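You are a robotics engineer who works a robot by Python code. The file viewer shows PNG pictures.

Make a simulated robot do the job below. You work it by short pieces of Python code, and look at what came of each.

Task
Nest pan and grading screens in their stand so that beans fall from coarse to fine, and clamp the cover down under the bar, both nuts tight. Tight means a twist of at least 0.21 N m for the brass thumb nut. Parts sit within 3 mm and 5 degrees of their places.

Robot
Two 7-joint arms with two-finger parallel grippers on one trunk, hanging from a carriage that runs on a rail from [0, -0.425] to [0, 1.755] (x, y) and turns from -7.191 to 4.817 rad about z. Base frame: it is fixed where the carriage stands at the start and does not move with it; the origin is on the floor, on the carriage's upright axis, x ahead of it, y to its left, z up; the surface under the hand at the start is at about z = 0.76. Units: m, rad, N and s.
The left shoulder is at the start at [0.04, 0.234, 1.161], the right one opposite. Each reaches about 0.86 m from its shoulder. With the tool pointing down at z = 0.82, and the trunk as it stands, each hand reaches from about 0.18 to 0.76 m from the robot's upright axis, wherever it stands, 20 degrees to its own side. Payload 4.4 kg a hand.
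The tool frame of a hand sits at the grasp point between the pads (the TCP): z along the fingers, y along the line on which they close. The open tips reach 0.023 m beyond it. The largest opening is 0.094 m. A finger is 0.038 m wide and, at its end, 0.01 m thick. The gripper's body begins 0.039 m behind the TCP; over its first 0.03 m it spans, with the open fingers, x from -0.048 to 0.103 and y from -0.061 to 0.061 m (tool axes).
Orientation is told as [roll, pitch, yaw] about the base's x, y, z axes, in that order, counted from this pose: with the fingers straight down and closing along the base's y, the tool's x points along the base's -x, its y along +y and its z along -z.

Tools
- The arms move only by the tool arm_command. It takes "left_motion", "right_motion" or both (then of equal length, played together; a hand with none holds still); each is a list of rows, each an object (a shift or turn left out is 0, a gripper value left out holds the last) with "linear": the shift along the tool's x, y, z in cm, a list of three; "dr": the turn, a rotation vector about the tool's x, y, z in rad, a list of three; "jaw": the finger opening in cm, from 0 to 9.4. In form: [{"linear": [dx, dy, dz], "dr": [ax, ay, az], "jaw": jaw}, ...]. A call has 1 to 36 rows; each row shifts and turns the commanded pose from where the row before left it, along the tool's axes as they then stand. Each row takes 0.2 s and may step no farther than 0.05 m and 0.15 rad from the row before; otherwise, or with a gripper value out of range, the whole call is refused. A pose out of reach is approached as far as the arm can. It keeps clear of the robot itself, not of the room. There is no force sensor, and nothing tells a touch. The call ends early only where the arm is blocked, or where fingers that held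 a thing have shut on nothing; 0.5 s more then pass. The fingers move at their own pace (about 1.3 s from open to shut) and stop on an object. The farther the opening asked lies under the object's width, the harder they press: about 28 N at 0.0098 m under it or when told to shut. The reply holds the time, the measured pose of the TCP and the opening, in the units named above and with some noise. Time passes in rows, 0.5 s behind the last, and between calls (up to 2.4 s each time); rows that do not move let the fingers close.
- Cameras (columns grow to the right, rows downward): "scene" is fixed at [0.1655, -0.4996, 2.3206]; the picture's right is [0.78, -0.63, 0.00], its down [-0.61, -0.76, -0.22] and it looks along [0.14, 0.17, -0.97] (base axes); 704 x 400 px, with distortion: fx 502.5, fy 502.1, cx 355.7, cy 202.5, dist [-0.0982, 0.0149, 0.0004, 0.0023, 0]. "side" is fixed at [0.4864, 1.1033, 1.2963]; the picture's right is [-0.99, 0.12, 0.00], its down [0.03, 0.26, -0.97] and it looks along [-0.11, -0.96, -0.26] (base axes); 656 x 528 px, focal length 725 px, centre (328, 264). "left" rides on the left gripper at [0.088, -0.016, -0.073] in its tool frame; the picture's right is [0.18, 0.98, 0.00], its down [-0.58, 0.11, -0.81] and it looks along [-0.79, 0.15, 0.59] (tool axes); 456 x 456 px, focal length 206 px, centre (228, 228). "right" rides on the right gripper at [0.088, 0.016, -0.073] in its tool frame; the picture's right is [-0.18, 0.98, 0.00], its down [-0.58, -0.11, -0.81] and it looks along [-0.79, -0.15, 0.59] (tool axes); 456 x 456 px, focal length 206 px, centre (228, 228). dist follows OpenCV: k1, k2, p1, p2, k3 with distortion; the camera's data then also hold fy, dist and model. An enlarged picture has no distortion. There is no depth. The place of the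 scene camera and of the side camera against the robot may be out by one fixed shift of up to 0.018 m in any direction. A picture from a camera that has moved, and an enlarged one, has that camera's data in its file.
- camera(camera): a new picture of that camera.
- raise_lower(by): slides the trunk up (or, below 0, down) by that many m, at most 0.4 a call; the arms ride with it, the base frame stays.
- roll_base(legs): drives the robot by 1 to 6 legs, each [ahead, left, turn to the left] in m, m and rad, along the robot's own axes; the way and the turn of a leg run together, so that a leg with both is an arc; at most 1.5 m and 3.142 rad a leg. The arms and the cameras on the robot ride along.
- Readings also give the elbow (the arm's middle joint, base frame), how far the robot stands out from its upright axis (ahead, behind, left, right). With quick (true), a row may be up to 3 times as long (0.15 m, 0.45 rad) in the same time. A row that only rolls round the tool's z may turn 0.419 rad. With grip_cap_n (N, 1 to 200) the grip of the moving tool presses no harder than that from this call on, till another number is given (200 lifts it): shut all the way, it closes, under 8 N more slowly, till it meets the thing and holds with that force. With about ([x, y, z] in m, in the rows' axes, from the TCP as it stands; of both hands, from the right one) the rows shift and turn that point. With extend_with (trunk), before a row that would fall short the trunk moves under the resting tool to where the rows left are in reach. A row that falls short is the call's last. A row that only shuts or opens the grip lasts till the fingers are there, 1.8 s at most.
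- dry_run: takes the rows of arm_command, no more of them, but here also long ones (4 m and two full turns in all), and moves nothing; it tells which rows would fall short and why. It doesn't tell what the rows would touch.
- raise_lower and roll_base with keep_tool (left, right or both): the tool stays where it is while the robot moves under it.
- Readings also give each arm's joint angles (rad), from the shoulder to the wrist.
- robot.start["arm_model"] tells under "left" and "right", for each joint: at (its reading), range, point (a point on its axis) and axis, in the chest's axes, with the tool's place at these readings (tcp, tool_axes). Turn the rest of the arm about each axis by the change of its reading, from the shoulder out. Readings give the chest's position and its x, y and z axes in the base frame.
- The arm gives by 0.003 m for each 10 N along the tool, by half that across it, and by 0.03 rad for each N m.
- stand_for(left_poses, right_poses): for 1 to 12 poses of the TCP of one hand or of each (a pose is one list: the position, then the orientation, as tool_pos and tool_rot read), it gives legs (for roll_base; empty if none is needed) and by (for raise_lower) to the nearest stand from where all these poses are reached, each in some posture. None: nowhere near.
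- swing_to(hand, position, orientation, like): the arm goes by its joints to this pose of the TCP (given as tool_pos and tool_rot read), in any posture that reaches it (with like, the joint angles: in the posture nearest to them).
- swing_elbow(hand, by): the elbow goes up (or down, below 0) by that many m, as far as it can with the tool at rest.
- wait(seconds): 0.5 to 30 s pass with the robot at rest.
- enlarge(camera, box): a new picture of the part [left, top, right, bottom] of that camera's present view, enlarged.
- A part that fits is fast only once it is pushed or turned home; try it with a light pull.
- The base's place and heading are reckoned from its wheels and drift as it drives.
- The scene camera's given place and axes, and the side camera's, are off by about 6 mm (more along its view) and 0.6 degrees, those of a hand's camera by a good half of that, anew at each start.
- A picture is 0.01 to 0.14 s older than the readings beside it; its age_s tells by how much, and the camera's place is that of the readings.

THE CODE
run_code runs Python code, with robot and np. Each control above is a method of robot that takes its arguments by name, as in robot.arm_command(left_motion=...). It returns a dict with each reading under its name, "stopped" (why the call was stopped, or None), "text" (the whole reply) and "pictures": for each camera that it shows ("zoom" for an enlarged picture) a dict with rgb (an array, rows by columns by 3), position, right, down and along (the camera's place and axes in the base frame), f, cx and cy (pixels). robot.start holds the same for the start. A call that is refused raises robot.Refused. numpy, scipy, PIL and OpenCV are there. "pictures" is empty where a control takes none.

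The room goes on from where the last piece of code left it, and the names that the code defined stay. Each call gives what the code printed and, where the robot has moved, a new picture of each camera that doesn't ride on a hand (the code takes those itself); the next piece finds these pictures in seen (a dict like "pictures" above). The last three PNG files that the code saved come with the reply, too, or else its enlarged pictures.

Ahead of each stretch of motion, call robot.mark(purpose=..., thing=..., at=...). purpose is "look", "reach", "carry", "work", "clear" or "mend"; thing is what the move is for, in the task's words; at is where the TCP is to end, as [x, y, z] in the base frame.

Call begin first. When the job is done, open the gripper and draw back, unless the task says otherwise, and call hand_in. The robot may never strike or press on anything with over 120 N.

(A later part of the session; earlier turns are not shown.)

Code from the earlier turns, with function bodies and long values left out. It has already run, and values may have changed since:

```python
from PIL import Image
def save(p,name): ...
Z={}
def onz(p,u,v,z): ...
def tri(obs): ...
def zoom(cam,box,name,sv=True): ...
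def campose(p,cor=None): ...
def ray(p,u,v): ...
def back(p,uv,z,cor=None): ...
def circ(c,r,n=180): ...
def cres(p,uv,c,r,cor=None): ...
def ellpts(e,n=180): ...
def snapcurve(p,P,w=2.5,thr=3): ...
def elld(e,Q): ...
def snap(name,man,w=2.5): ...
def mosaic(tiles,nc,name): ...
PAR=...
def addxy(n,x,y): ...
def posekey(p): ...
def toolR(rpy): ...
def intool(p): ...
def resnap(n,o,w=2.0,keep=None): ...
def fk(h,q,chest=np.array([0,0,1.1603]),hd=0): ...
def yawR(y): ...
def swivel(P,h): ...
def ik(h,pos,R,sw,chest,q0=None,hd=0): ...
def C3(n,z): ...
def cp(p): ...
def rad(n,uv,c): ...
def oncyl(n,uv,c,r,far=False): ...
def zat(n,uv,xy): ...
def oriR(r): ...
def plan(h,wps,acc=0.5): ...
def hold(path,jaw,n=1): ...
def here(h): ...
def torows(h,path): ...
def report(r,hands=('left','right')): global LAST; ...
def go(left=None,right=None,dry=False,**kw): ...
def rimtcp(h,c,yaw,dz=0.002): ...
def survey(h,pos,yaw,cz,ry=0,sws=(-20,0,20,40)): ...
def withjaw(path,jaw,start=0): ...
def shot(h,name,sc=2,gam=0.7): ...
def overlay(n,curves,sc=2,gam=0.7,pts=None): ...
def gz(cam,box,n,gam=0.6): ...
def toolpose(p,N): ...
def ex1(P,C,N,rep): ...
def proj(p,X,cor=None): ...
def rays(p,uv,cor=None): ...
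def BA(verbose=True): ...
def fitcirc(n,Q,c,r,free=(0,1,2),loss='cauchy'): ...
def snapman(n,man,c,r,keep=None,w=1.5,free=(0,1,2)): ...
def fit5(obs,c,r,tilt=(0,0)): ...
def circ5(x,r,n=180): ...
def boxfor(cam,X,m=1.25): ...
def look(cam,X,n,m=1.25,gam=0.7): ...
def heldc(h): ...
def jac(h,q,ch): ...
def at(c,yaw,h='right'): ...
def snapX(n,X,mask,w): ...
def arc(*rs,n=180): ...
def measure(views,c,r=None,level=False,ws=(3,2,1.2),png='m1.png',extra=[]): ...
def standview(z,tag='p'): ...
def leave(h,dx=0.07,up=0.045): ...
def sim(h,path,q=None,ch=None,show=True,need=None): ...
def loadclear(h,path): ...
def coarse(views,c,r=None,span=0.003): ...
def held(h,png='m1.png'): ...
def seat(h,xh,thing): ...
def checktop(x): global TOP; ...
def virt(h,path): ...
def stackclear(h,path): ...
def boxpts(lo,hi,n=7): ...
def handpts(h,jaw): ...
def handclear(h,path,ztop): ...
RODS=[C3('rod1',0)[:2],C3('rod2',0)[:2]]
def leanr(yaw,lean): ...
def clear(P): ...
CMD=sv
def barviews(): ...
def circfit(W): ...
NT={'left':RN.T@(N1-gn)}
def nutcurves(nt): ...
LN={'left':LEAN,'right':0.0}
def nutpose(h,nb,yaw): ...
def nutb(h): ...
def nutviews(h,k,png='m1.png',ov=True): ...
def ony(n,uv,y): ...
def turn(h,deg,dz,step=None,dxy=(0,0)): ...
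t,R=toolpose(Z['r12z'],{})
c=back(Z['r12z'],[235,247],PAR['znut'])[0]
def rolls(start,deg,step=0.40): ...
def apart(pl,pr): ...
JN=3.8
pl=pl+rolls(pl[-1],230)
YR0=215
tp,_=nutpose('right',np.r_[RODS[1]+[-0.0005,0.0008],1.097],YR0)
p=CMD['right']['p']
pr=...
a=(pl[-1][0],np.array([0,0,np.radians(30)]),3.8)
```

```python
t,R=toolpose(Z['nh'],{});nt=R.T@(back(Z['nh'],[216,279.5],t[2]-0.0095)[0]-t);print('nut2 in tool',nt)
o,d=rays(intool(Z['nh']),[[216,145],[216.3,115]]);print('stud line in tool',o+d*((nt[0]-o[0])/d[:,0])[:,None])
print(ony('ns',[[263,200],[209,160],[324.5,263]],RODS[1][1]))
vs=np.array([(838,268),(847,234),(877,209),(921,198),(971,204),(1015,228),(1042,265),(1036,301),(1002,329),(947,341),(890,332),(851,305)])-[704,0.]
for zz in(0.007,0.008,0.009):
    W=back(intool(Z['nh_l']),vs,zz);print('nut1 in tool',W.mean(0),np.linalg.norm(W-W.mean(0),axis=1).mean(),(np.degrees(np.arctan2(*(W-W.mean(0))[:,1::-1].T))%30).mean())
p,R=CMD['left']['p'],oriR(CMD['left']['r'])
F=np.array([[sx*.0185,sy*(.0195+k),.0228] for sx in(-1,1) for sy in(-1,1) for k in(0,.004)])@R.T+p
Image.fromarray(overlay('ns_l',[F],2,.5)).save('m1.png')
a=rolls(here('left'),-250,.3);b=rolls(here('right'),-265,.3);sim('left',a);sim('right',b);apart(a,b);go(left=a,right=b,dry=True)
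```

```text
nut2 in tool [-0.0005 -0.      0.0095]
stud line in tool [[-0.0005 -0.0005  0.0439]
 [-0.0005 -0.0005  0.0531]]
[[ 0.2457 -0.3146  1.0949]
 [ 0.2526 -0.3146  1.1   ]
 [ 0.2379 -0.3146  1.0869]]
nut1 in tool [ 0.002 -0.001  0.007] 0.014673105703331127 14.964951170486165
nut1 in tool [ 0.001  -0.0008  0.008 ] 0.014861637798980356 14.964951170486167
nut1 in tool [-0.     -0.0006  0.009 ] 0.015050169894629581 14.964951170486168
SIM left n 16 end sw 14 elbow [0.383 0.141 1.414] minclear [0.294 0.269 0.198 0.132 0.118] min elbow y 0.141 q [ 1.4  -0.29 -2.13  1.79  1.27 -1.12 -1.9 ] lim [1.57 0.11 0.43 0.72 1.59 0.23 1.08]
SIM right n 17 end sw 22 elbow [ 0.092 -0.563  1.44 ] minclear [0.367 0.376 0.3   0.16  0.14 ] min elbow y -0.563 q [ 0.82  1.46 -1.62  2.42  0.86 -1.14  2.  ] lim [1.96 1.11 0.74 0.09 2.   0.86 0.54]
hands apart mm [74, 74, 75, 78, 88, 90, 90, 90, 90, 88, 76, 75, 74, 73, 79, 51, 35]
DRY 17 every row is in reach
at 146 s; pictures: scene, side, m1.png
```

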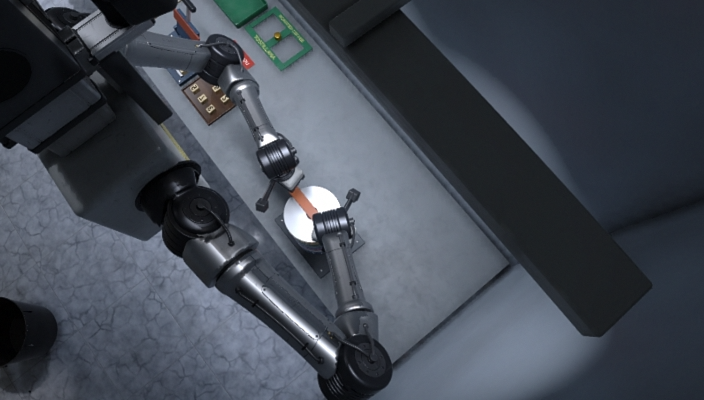

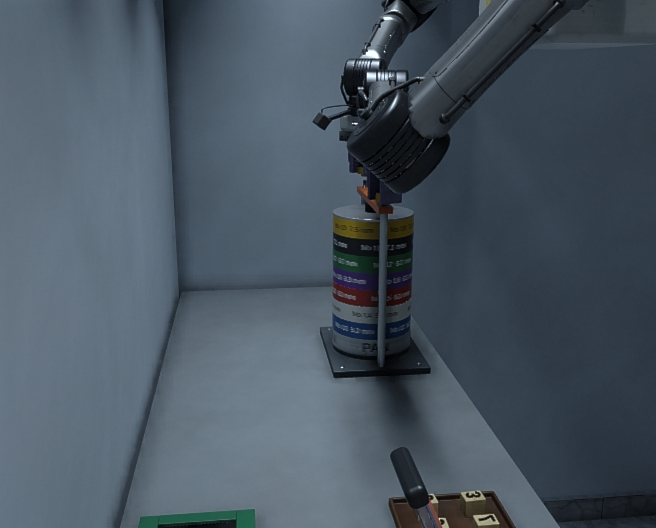

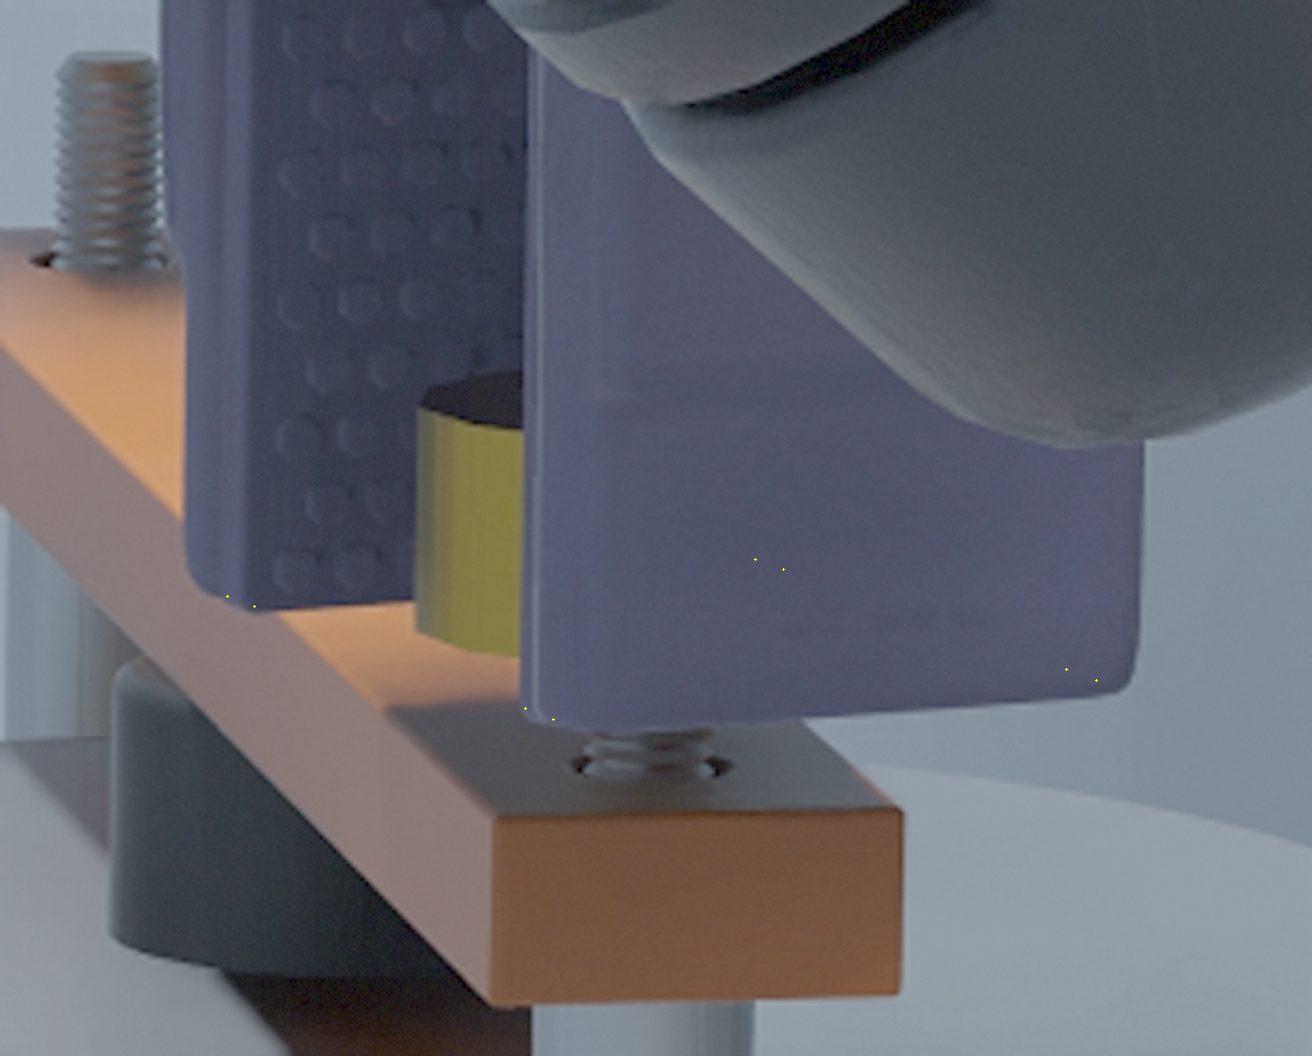

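```python
pr=plan('right',[dict(d=[0.0001,0.0007,-0.003],v=.02,b=.001),dict(d=[0,0,-0.0172],v=.022)])
pl=plan('left',[dict(d=[0.0002,-0.0007,-0.001],v=.02)]);pl=pl+[pl[-1]]*(len(pr)-len(pl))
robot.mark(purpose='carry',thing='second thumb nut',at=[float(v) for v in pr[-1][0]])
r=go(right=pr,left=hold(pl,0))
def both(tag='t'):
    X=np.r_[circ(np.r_[RODS[0],1.055],.03),circ(np.r_[RODS[1],1.11],.03)]
    look('side',X,'ns',1.0);gz('left',[168,130,288,250],tag+'l');gz('right',[168,130,288,250],tag+'r')
    mosaic([overlay(tag+'l',[],2,.5),overlay(tag+'r',[],2,.5)],2,'m1.png');Image.fromarray(overlay('ns',[],2,.5)).save('m2.png')
both('k0')
```

```text
t 148.7 stopped None chest [0.0001, 0.0397, 1.4911] out [0.361, 0.094, 0.297, 0.672]
left pos [0.2377, -0.112, 1.103] err mm [-0.3 -0.5  1.1] rot [0.003, 0.001, 0.259] yawcmd 0.262 grip 0.0283 
   q [0.721, -0.094, -1.573, 1.787, 0.749, -1.805, 2.042] elbow [0.2832, 0.208, 1.2094] sw -42 rodclear [0.289 0.264 0.194 0.13  0.118]
right pos [0.2381, -0.3139, 1.1068] err mm [ 0.8 -0.9  2.2] rot [0.0, -0.001, -2.532] yawcmd 3.752 grip 0.0285 
   q [0.988, 1.426, -1.848, 2.384, 0.826, -1.096, -2.592] elbow [0.1026, -0.5567, 1.4351] sw 25 rodclear [0.363 0.369 0.291 0.143 0.123]
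at 149 s; pictures: scene, side, m1.png, m2.png
```

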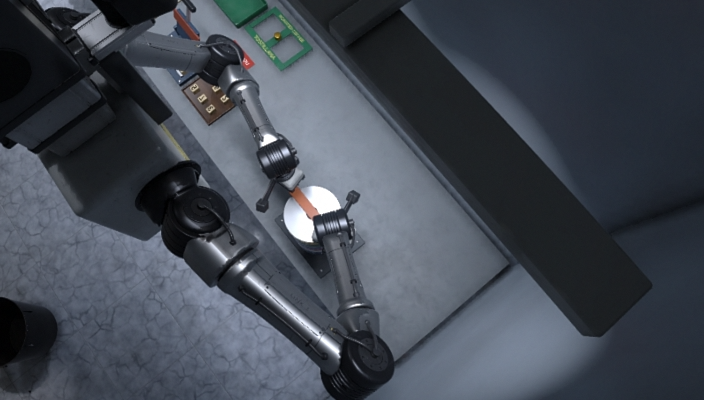

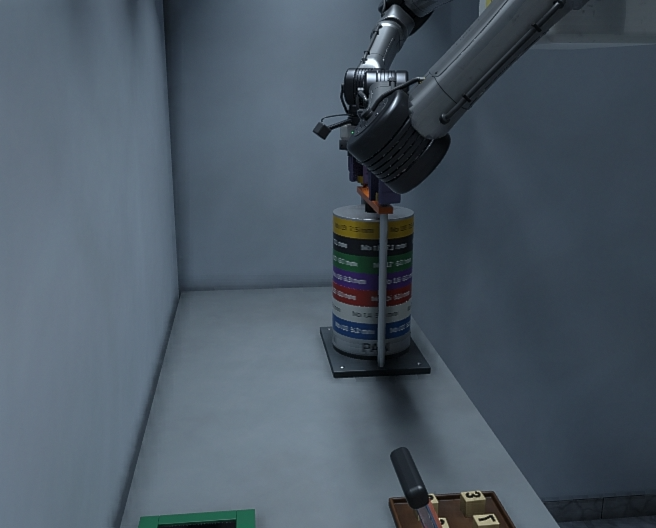

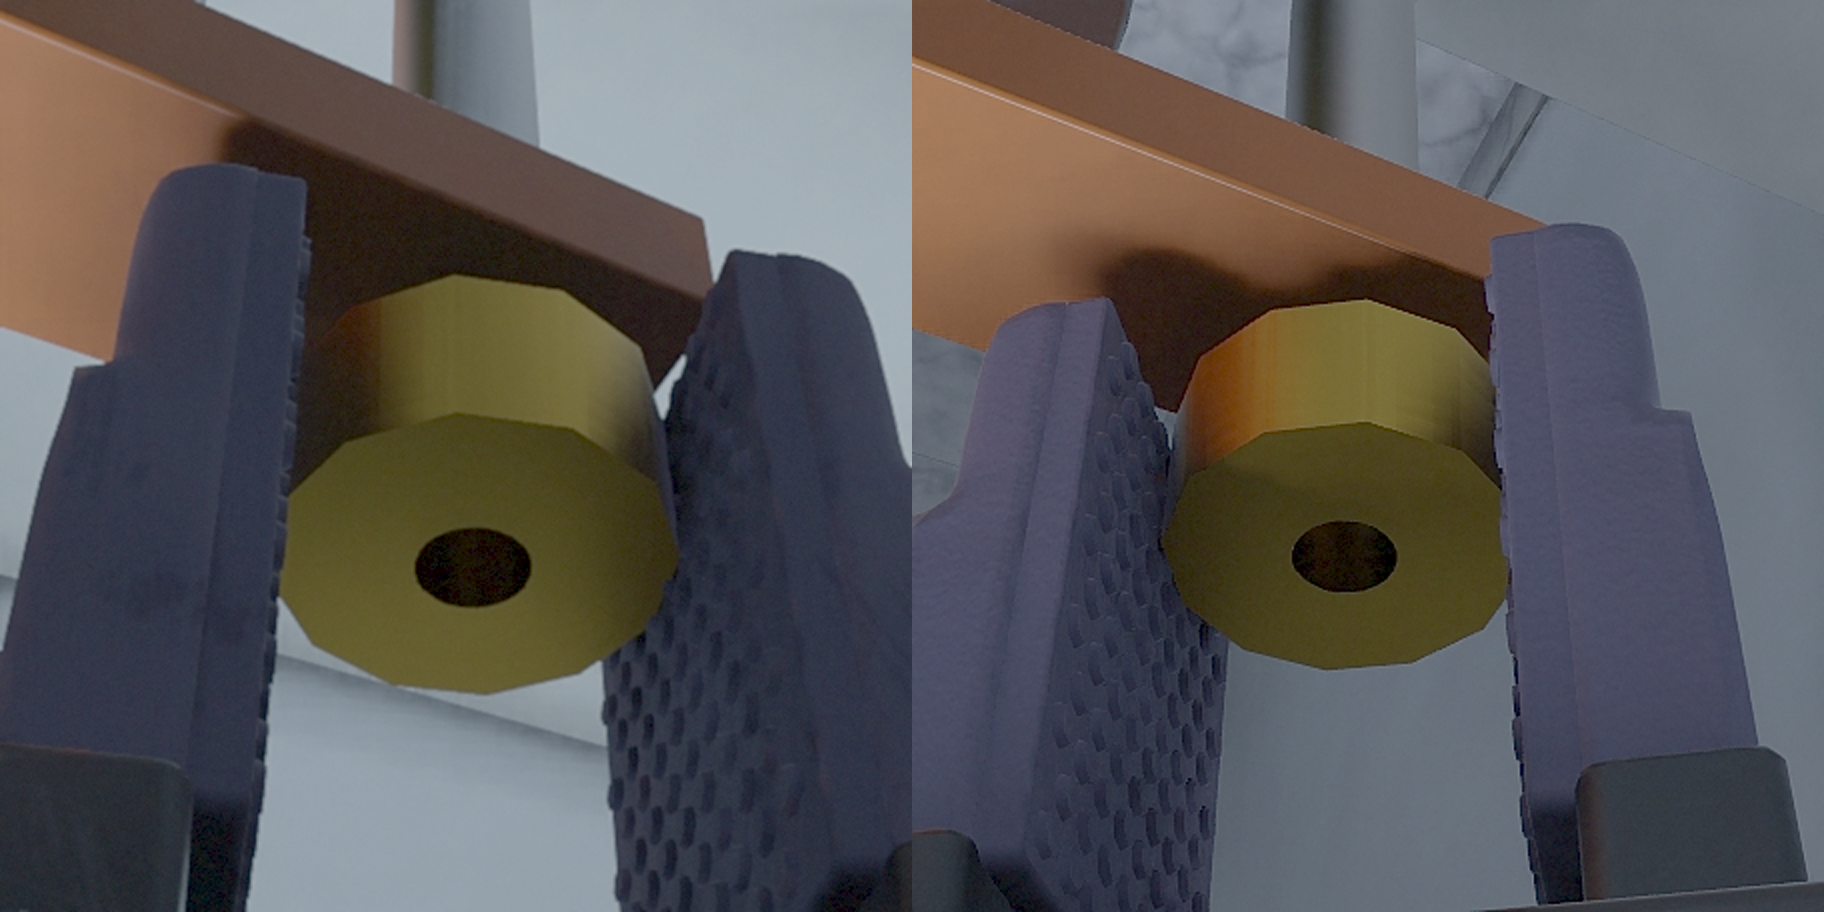

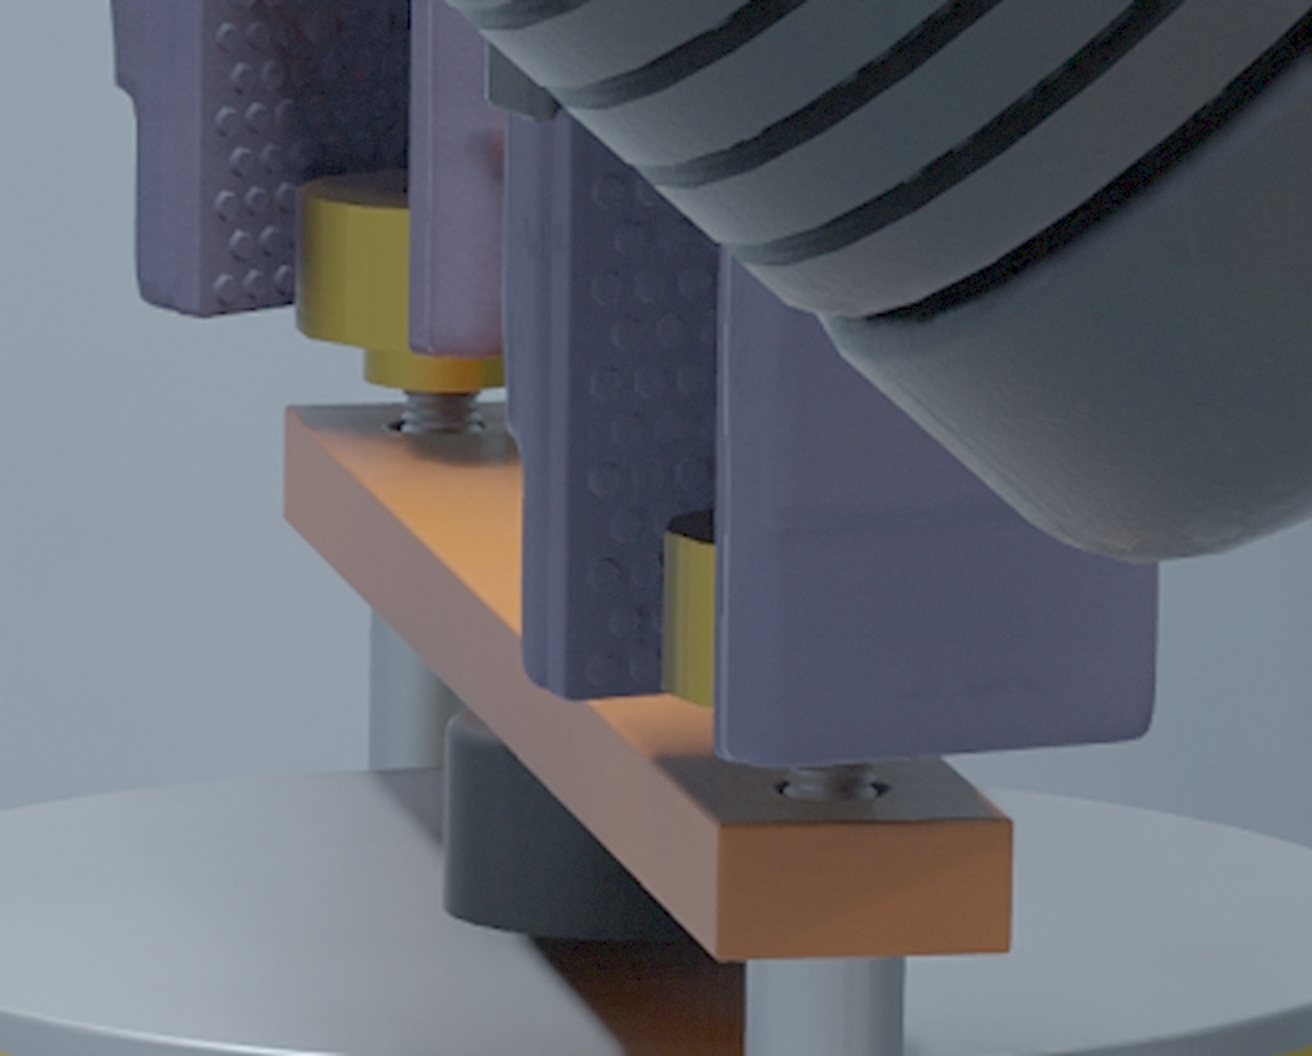

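```python
def stroke(h,deg,dz,step=0.36,n=None):
    p,r,j=here(h);a=-min(8,abs(deg)/2);first=(p+[0,0,dz],r+[0,0,np.radians(a)],j)
    return [first]+rolls(first,deg-a,step)
TOT={'left':255,'right':0}
robot.mark(purpose='work',thing='both thumb nuts',at=[float(v) for v in CMD['right']['p']])
a=stroke('left',-250,-0.0009,.34);b=stroke('right',-265,0);apart(a,b)
r=go(left=a,right=b);TOT['left']+=250;TOT['right']+=265
both('k1')
```

```text
hands apart mm [73, 74, 74, 74, 86, 86, 87, 87, 86, 76, 73, 77, 69, 55, 34]
t 152.2 stopped None chest [-0.0003, 0.0402, 1.4916] out [0.454, 0.094, 0.304, 0.671]
left pos [0.2368, -0.1102, 1.1017] err mm [-1.2  1.3  0.7] rot [-0.002, -0.002, 2.179] yawcmd -4.102 grip 0.0283 
   q [1.302, -0.244, -2.063, 1.784, 1.206, -1.232, -1.948] elbow [0.3817, 0.1562, 1.3832] sw 6 rodclear [0.368 0.343 0.27  0.136 0.116]
right pos [0.2362, -0.3138, 1.1056] err mm [-1.1 -0.8  1. ] rot [-0.002, 0.003, -0.868] yawcmd -0.873 grip 0.0286 
   q [0.677, 1.429, -1.522, 2.381, 0.829, -1.126, 1.99] elbow [0.0952, -0.5617, 1.4265] sw 22 rodclear [0.361 0.364 0.287 0.141 0.121]
at 152 s; pictures: scene, side, m1.png, m2.png
```

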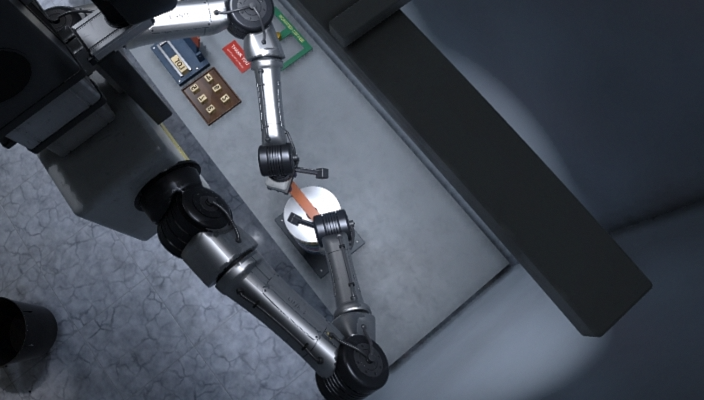

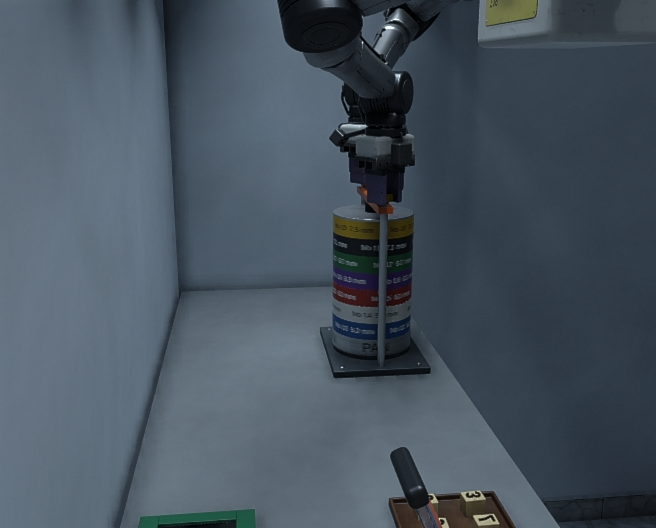

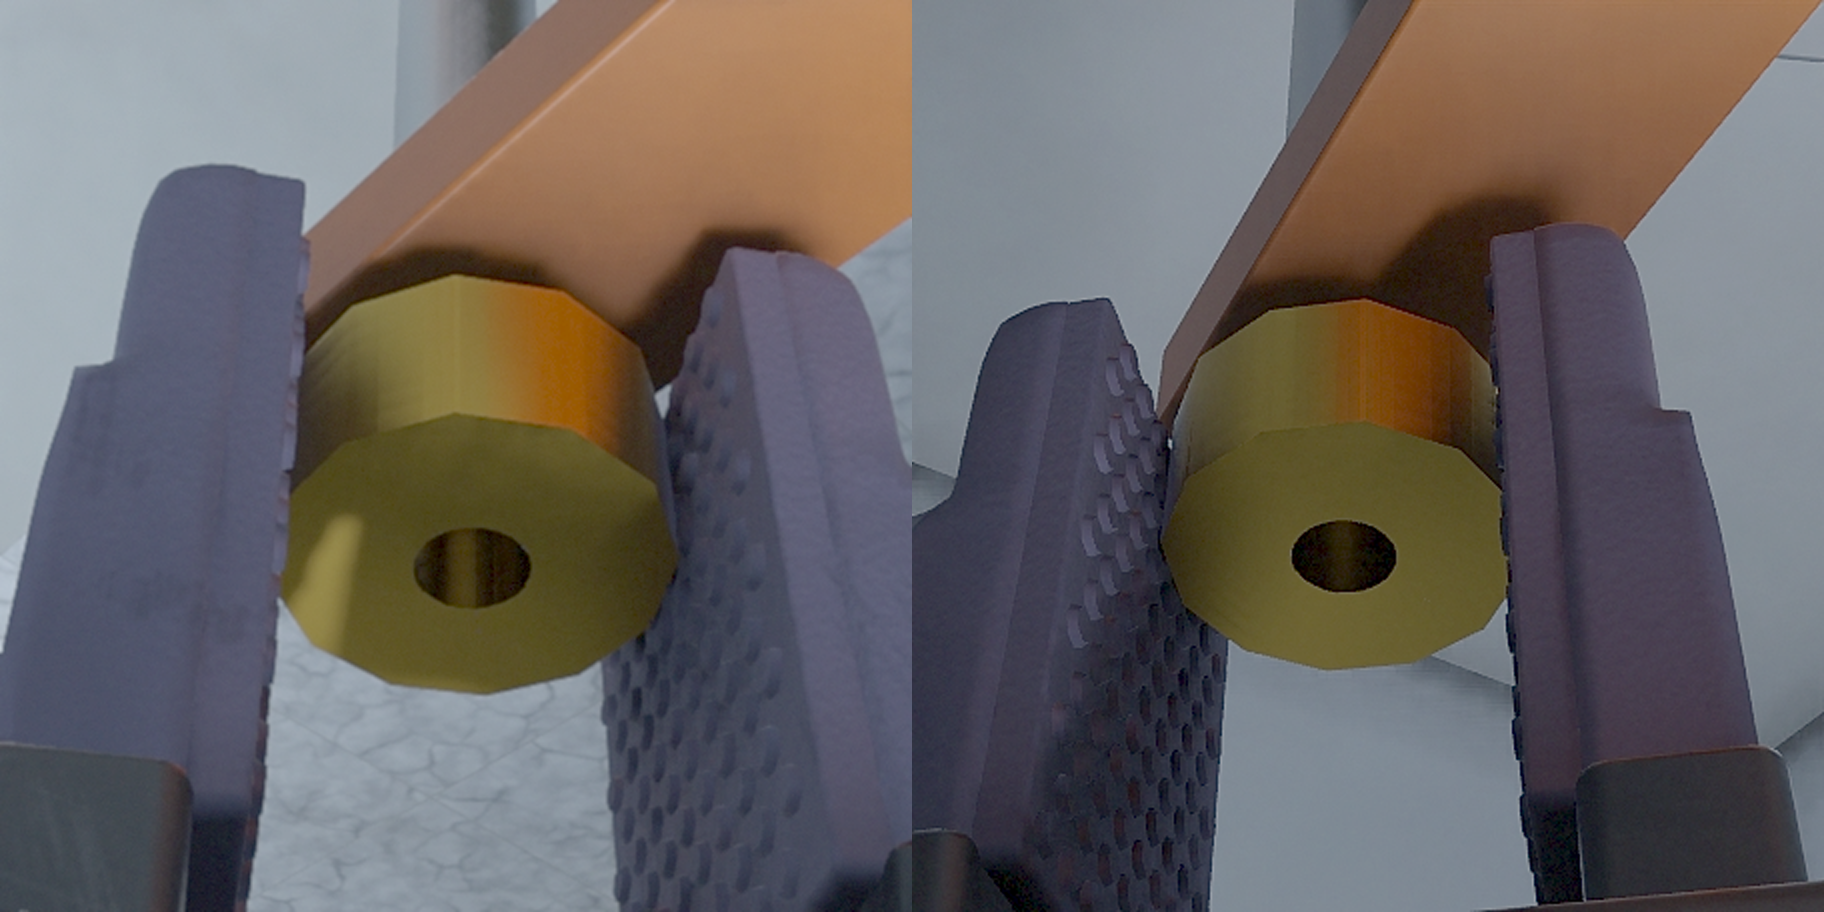

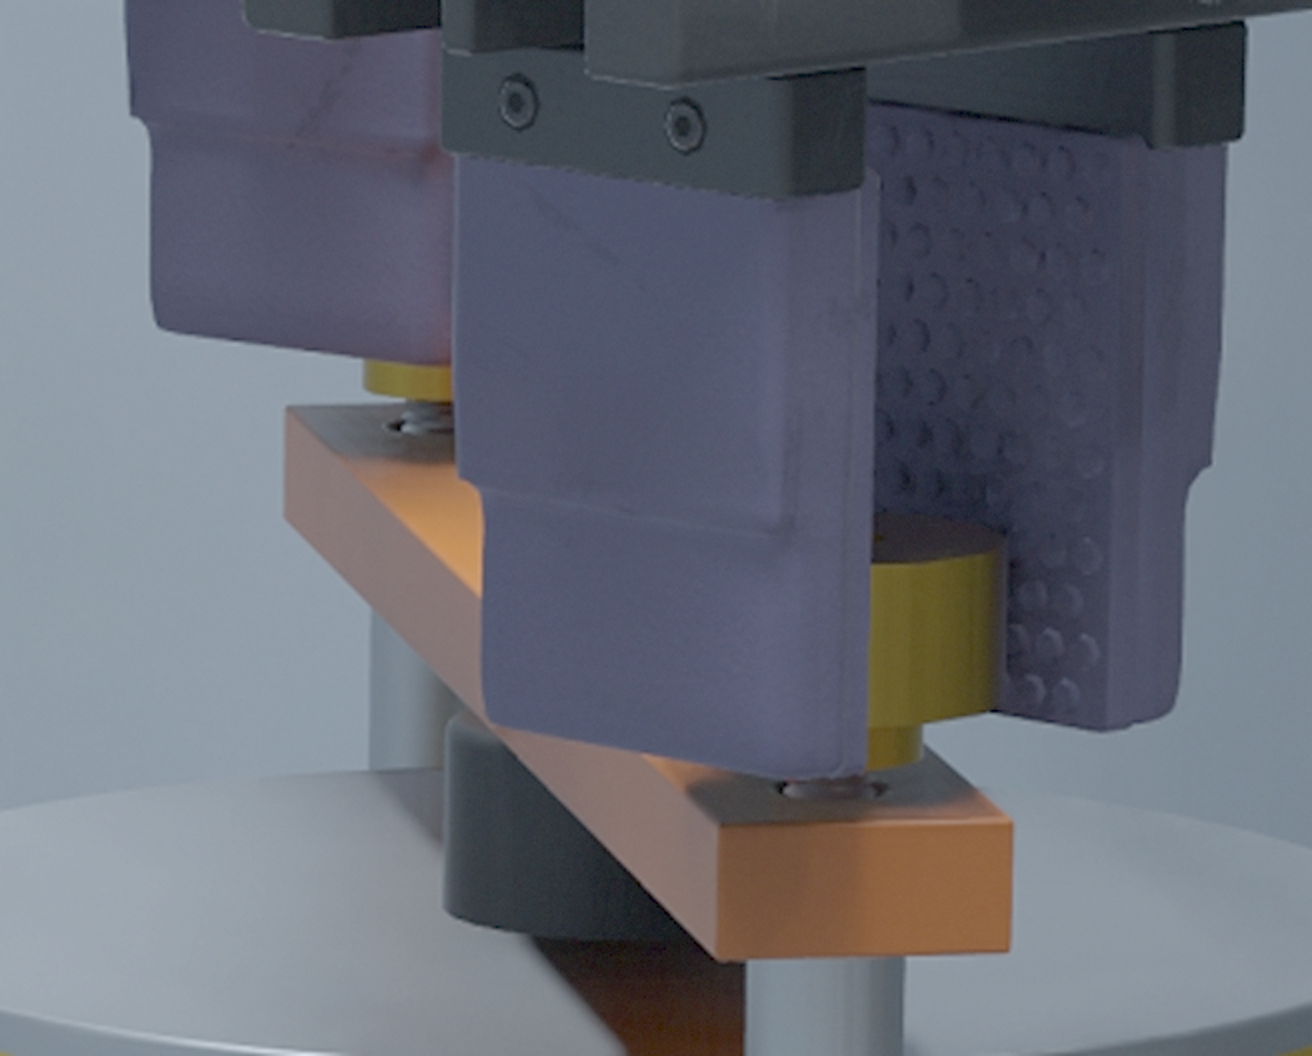

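```python
def rollsn(start,deg,n):
    p,r,j=start;w=np.ones(n);w[0]=w[-1]=.5;s=np.cumsum(w)/w.sum();assert abs(np.radians(deg))/w.sum()<0.415
    return [(p.copy(),r+[0,0,np.radians(deg)*k],j) for k in s]
def cycle(back_,fwd):
    P={};nb=int(np.ceil(np.radians(max(back_.values()))/0.41+1));nf=int(np.ceil(np.radians(max(fwd.values())-8)/0.37+1))
    for h in('left','right'):
        a=hold([here(h)],JN)[1:];a+=rollsn(a[-1],back_[h],nb);a=hold(a,0);p,r,j=a[-1]
        a.append((p+[0,0,-0.00125*fwd[h]/360],r+[0,0,np.radians(-8)],j));a+=rollsn(a[-1],-(fwd[h]-8),nf);P[h]=a
    assert apart(P['left'],P['right'])>0.025
    r=go(**P)
    for h in P:TOT[h]+=fwd[h]
    print(TOT);return r
r=cycle(dict(left=210,right=270),dict(left=210,right=270));both('k2')
```

```text
hands apart mm [34, 58, 70, 73, 73, 83, 86, 86, 86, 86, 85, 85, 71, 74, 74, 71, 75, 86, 84, 86, 86, 86, 86, 85, 74, 74, 75, 70, 55, 34]
t 160.0 stopped None chest [-0.0005, 0.0407, 1.4903] out [0.454, 0.094, 0.304, 0.67]
left pos [0.2376, -0.1099, 1.1003] err mm [-0.4  1.6  0. ] rot [-0.001, 0.0, 2.179] yawcmd -4.102 grip 0.0283 
   q [1.292, -0.236, -2.053, 1.787, 1.197, -1.246, -1.953] elbow [0.379, 0.1595, 1.3798] sw 5 rodclear [0.367 0.342 0.269 0.135 0.115]
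right pos [0.2372, -0.3133, 1.1049] err mm [-0.1 -0.3  1.2] rot [-0.004, 0.003, -0.87] yawcmd -0.873 grip 0.0286 
   q [0.689, 1.428, -1.538, 2.377, 0.827, -1.124, 1.993] elbow [0.0949, -0.5593, 1.4241] sw 23 rodclear [0.359 0.363 0.285 0.138 0.118]
{'left': 715, 'right': 535}
at 160 s; pictures: scene, side, m1.png, m2.png
```

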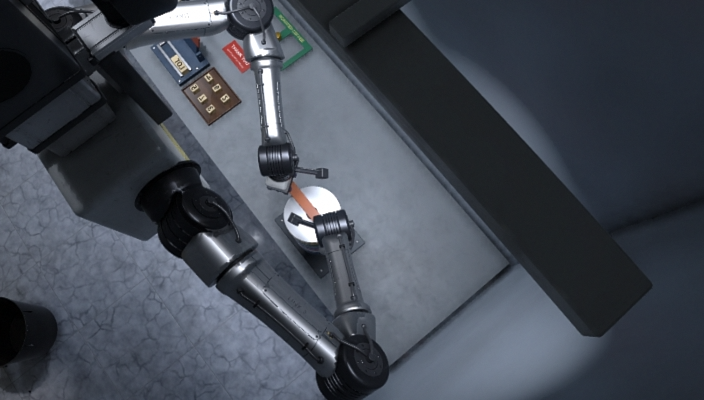

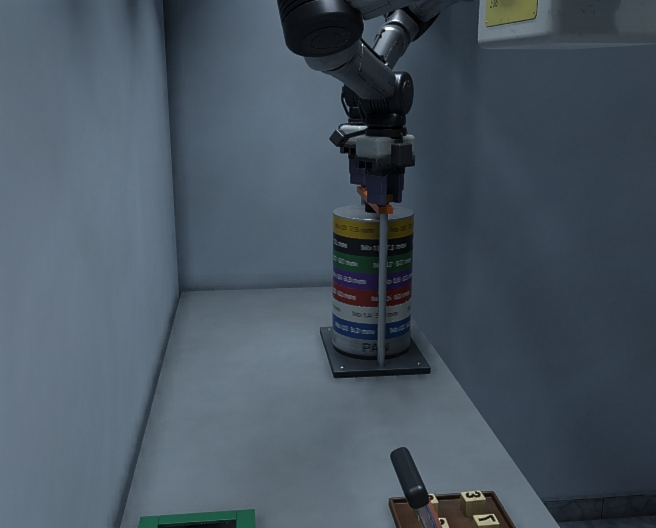

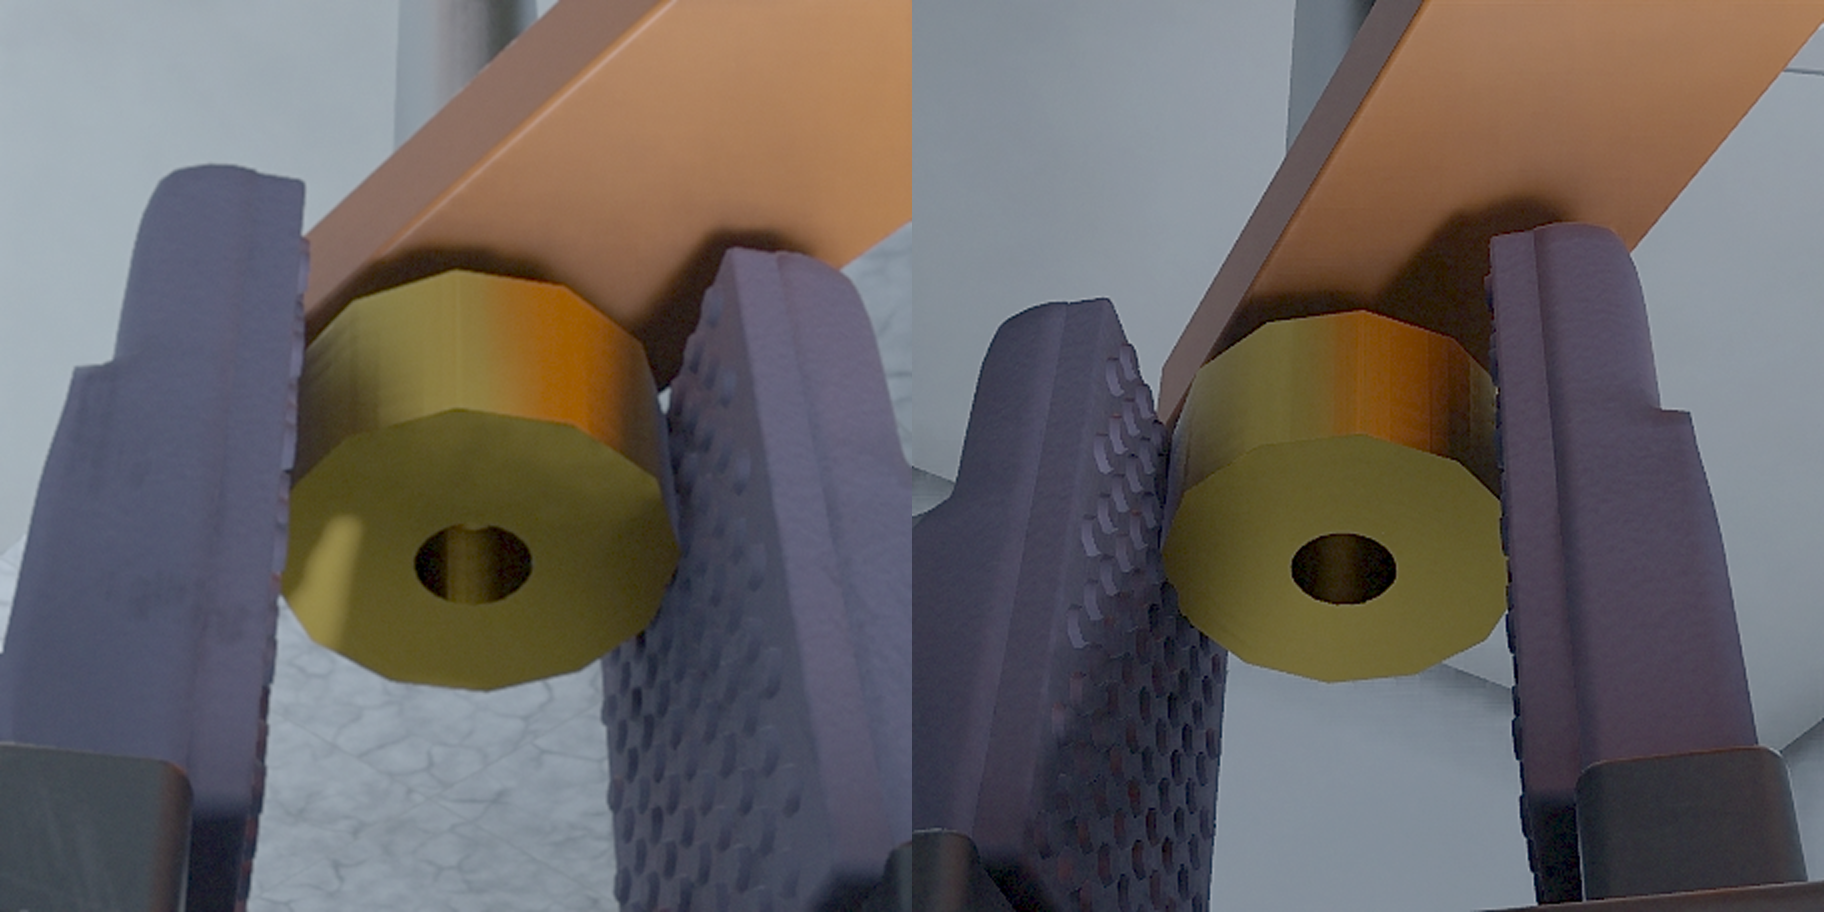

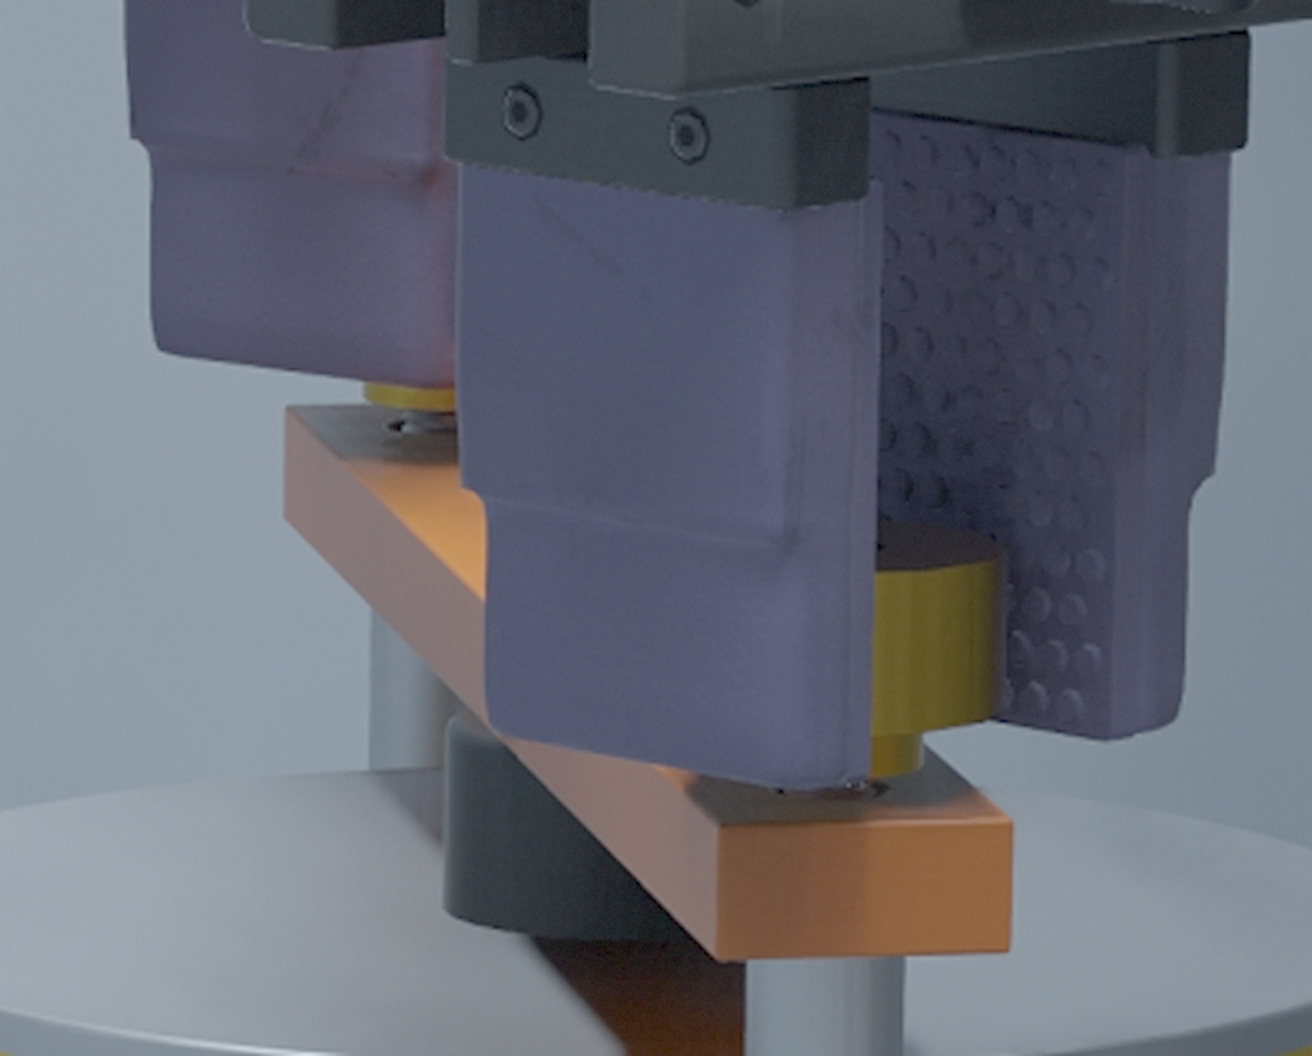

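```python
r=cycle(dict(left=210,right=270),dict(left=210,right=270));both('k3')
def gaps():
    t=[]
    for k in(1,0):look('side',circ(np.r_[RODS[k],1.076],.024),'g%d'%k,1.0);t.append(overlay('g%d'%k,[circ(np.r_[RODS[k],1.072],.008,16)],1,.5))
    mosaic(t,2,'m3.png')
gaps()
```

```text
hands apart mm [34, 58, 70, 73, 73, 83, 86, 86, 86, 86, 85, 85, 71, 74, 74, 71, 75, 86, 84, 86, 86, 86, 86, 85, 74, 74, 75, 70, 55, 34]
t 167.8 stopped None chest [-0.0004, 0.0407, 1.4907] out [0.454, 0.094, 0.303, 0.67]
left pos [0.2368, -0.1096, 1.0986] err mm [-1.2  1.9 -0.9] rot [-0.001, 0.003, 2.176] yawcmd -4.102 grip 0.0283 
   q [1.271, -0.225, -2.04, 1.787, 1.178, -1.265, -1.962] elbow [0.3793, 0.1609, 1.3736] sw 3 rodclear [0.364 0.339 0.266 0.134 0.114]
right pos [0.2366, -0.3141, 1.1026] err mm [-0.7 -1.1 -0.1] rot [-0.002, 0.005, -0.868] yawcmd -0.873 grip 0.0286 
   q [0.712, 1.428, -1.566, 2.375, 0.827, -1.117, 1.995] elbow [0.0936, -0.5597, 1.4268] sw 23 rodclear [0.36  0.364 0.285 0.138 0.118]
{'left': 925, 'right': 805}
at 168 s; pictures: scene, side, m1.png, m2.png, m3.png
```

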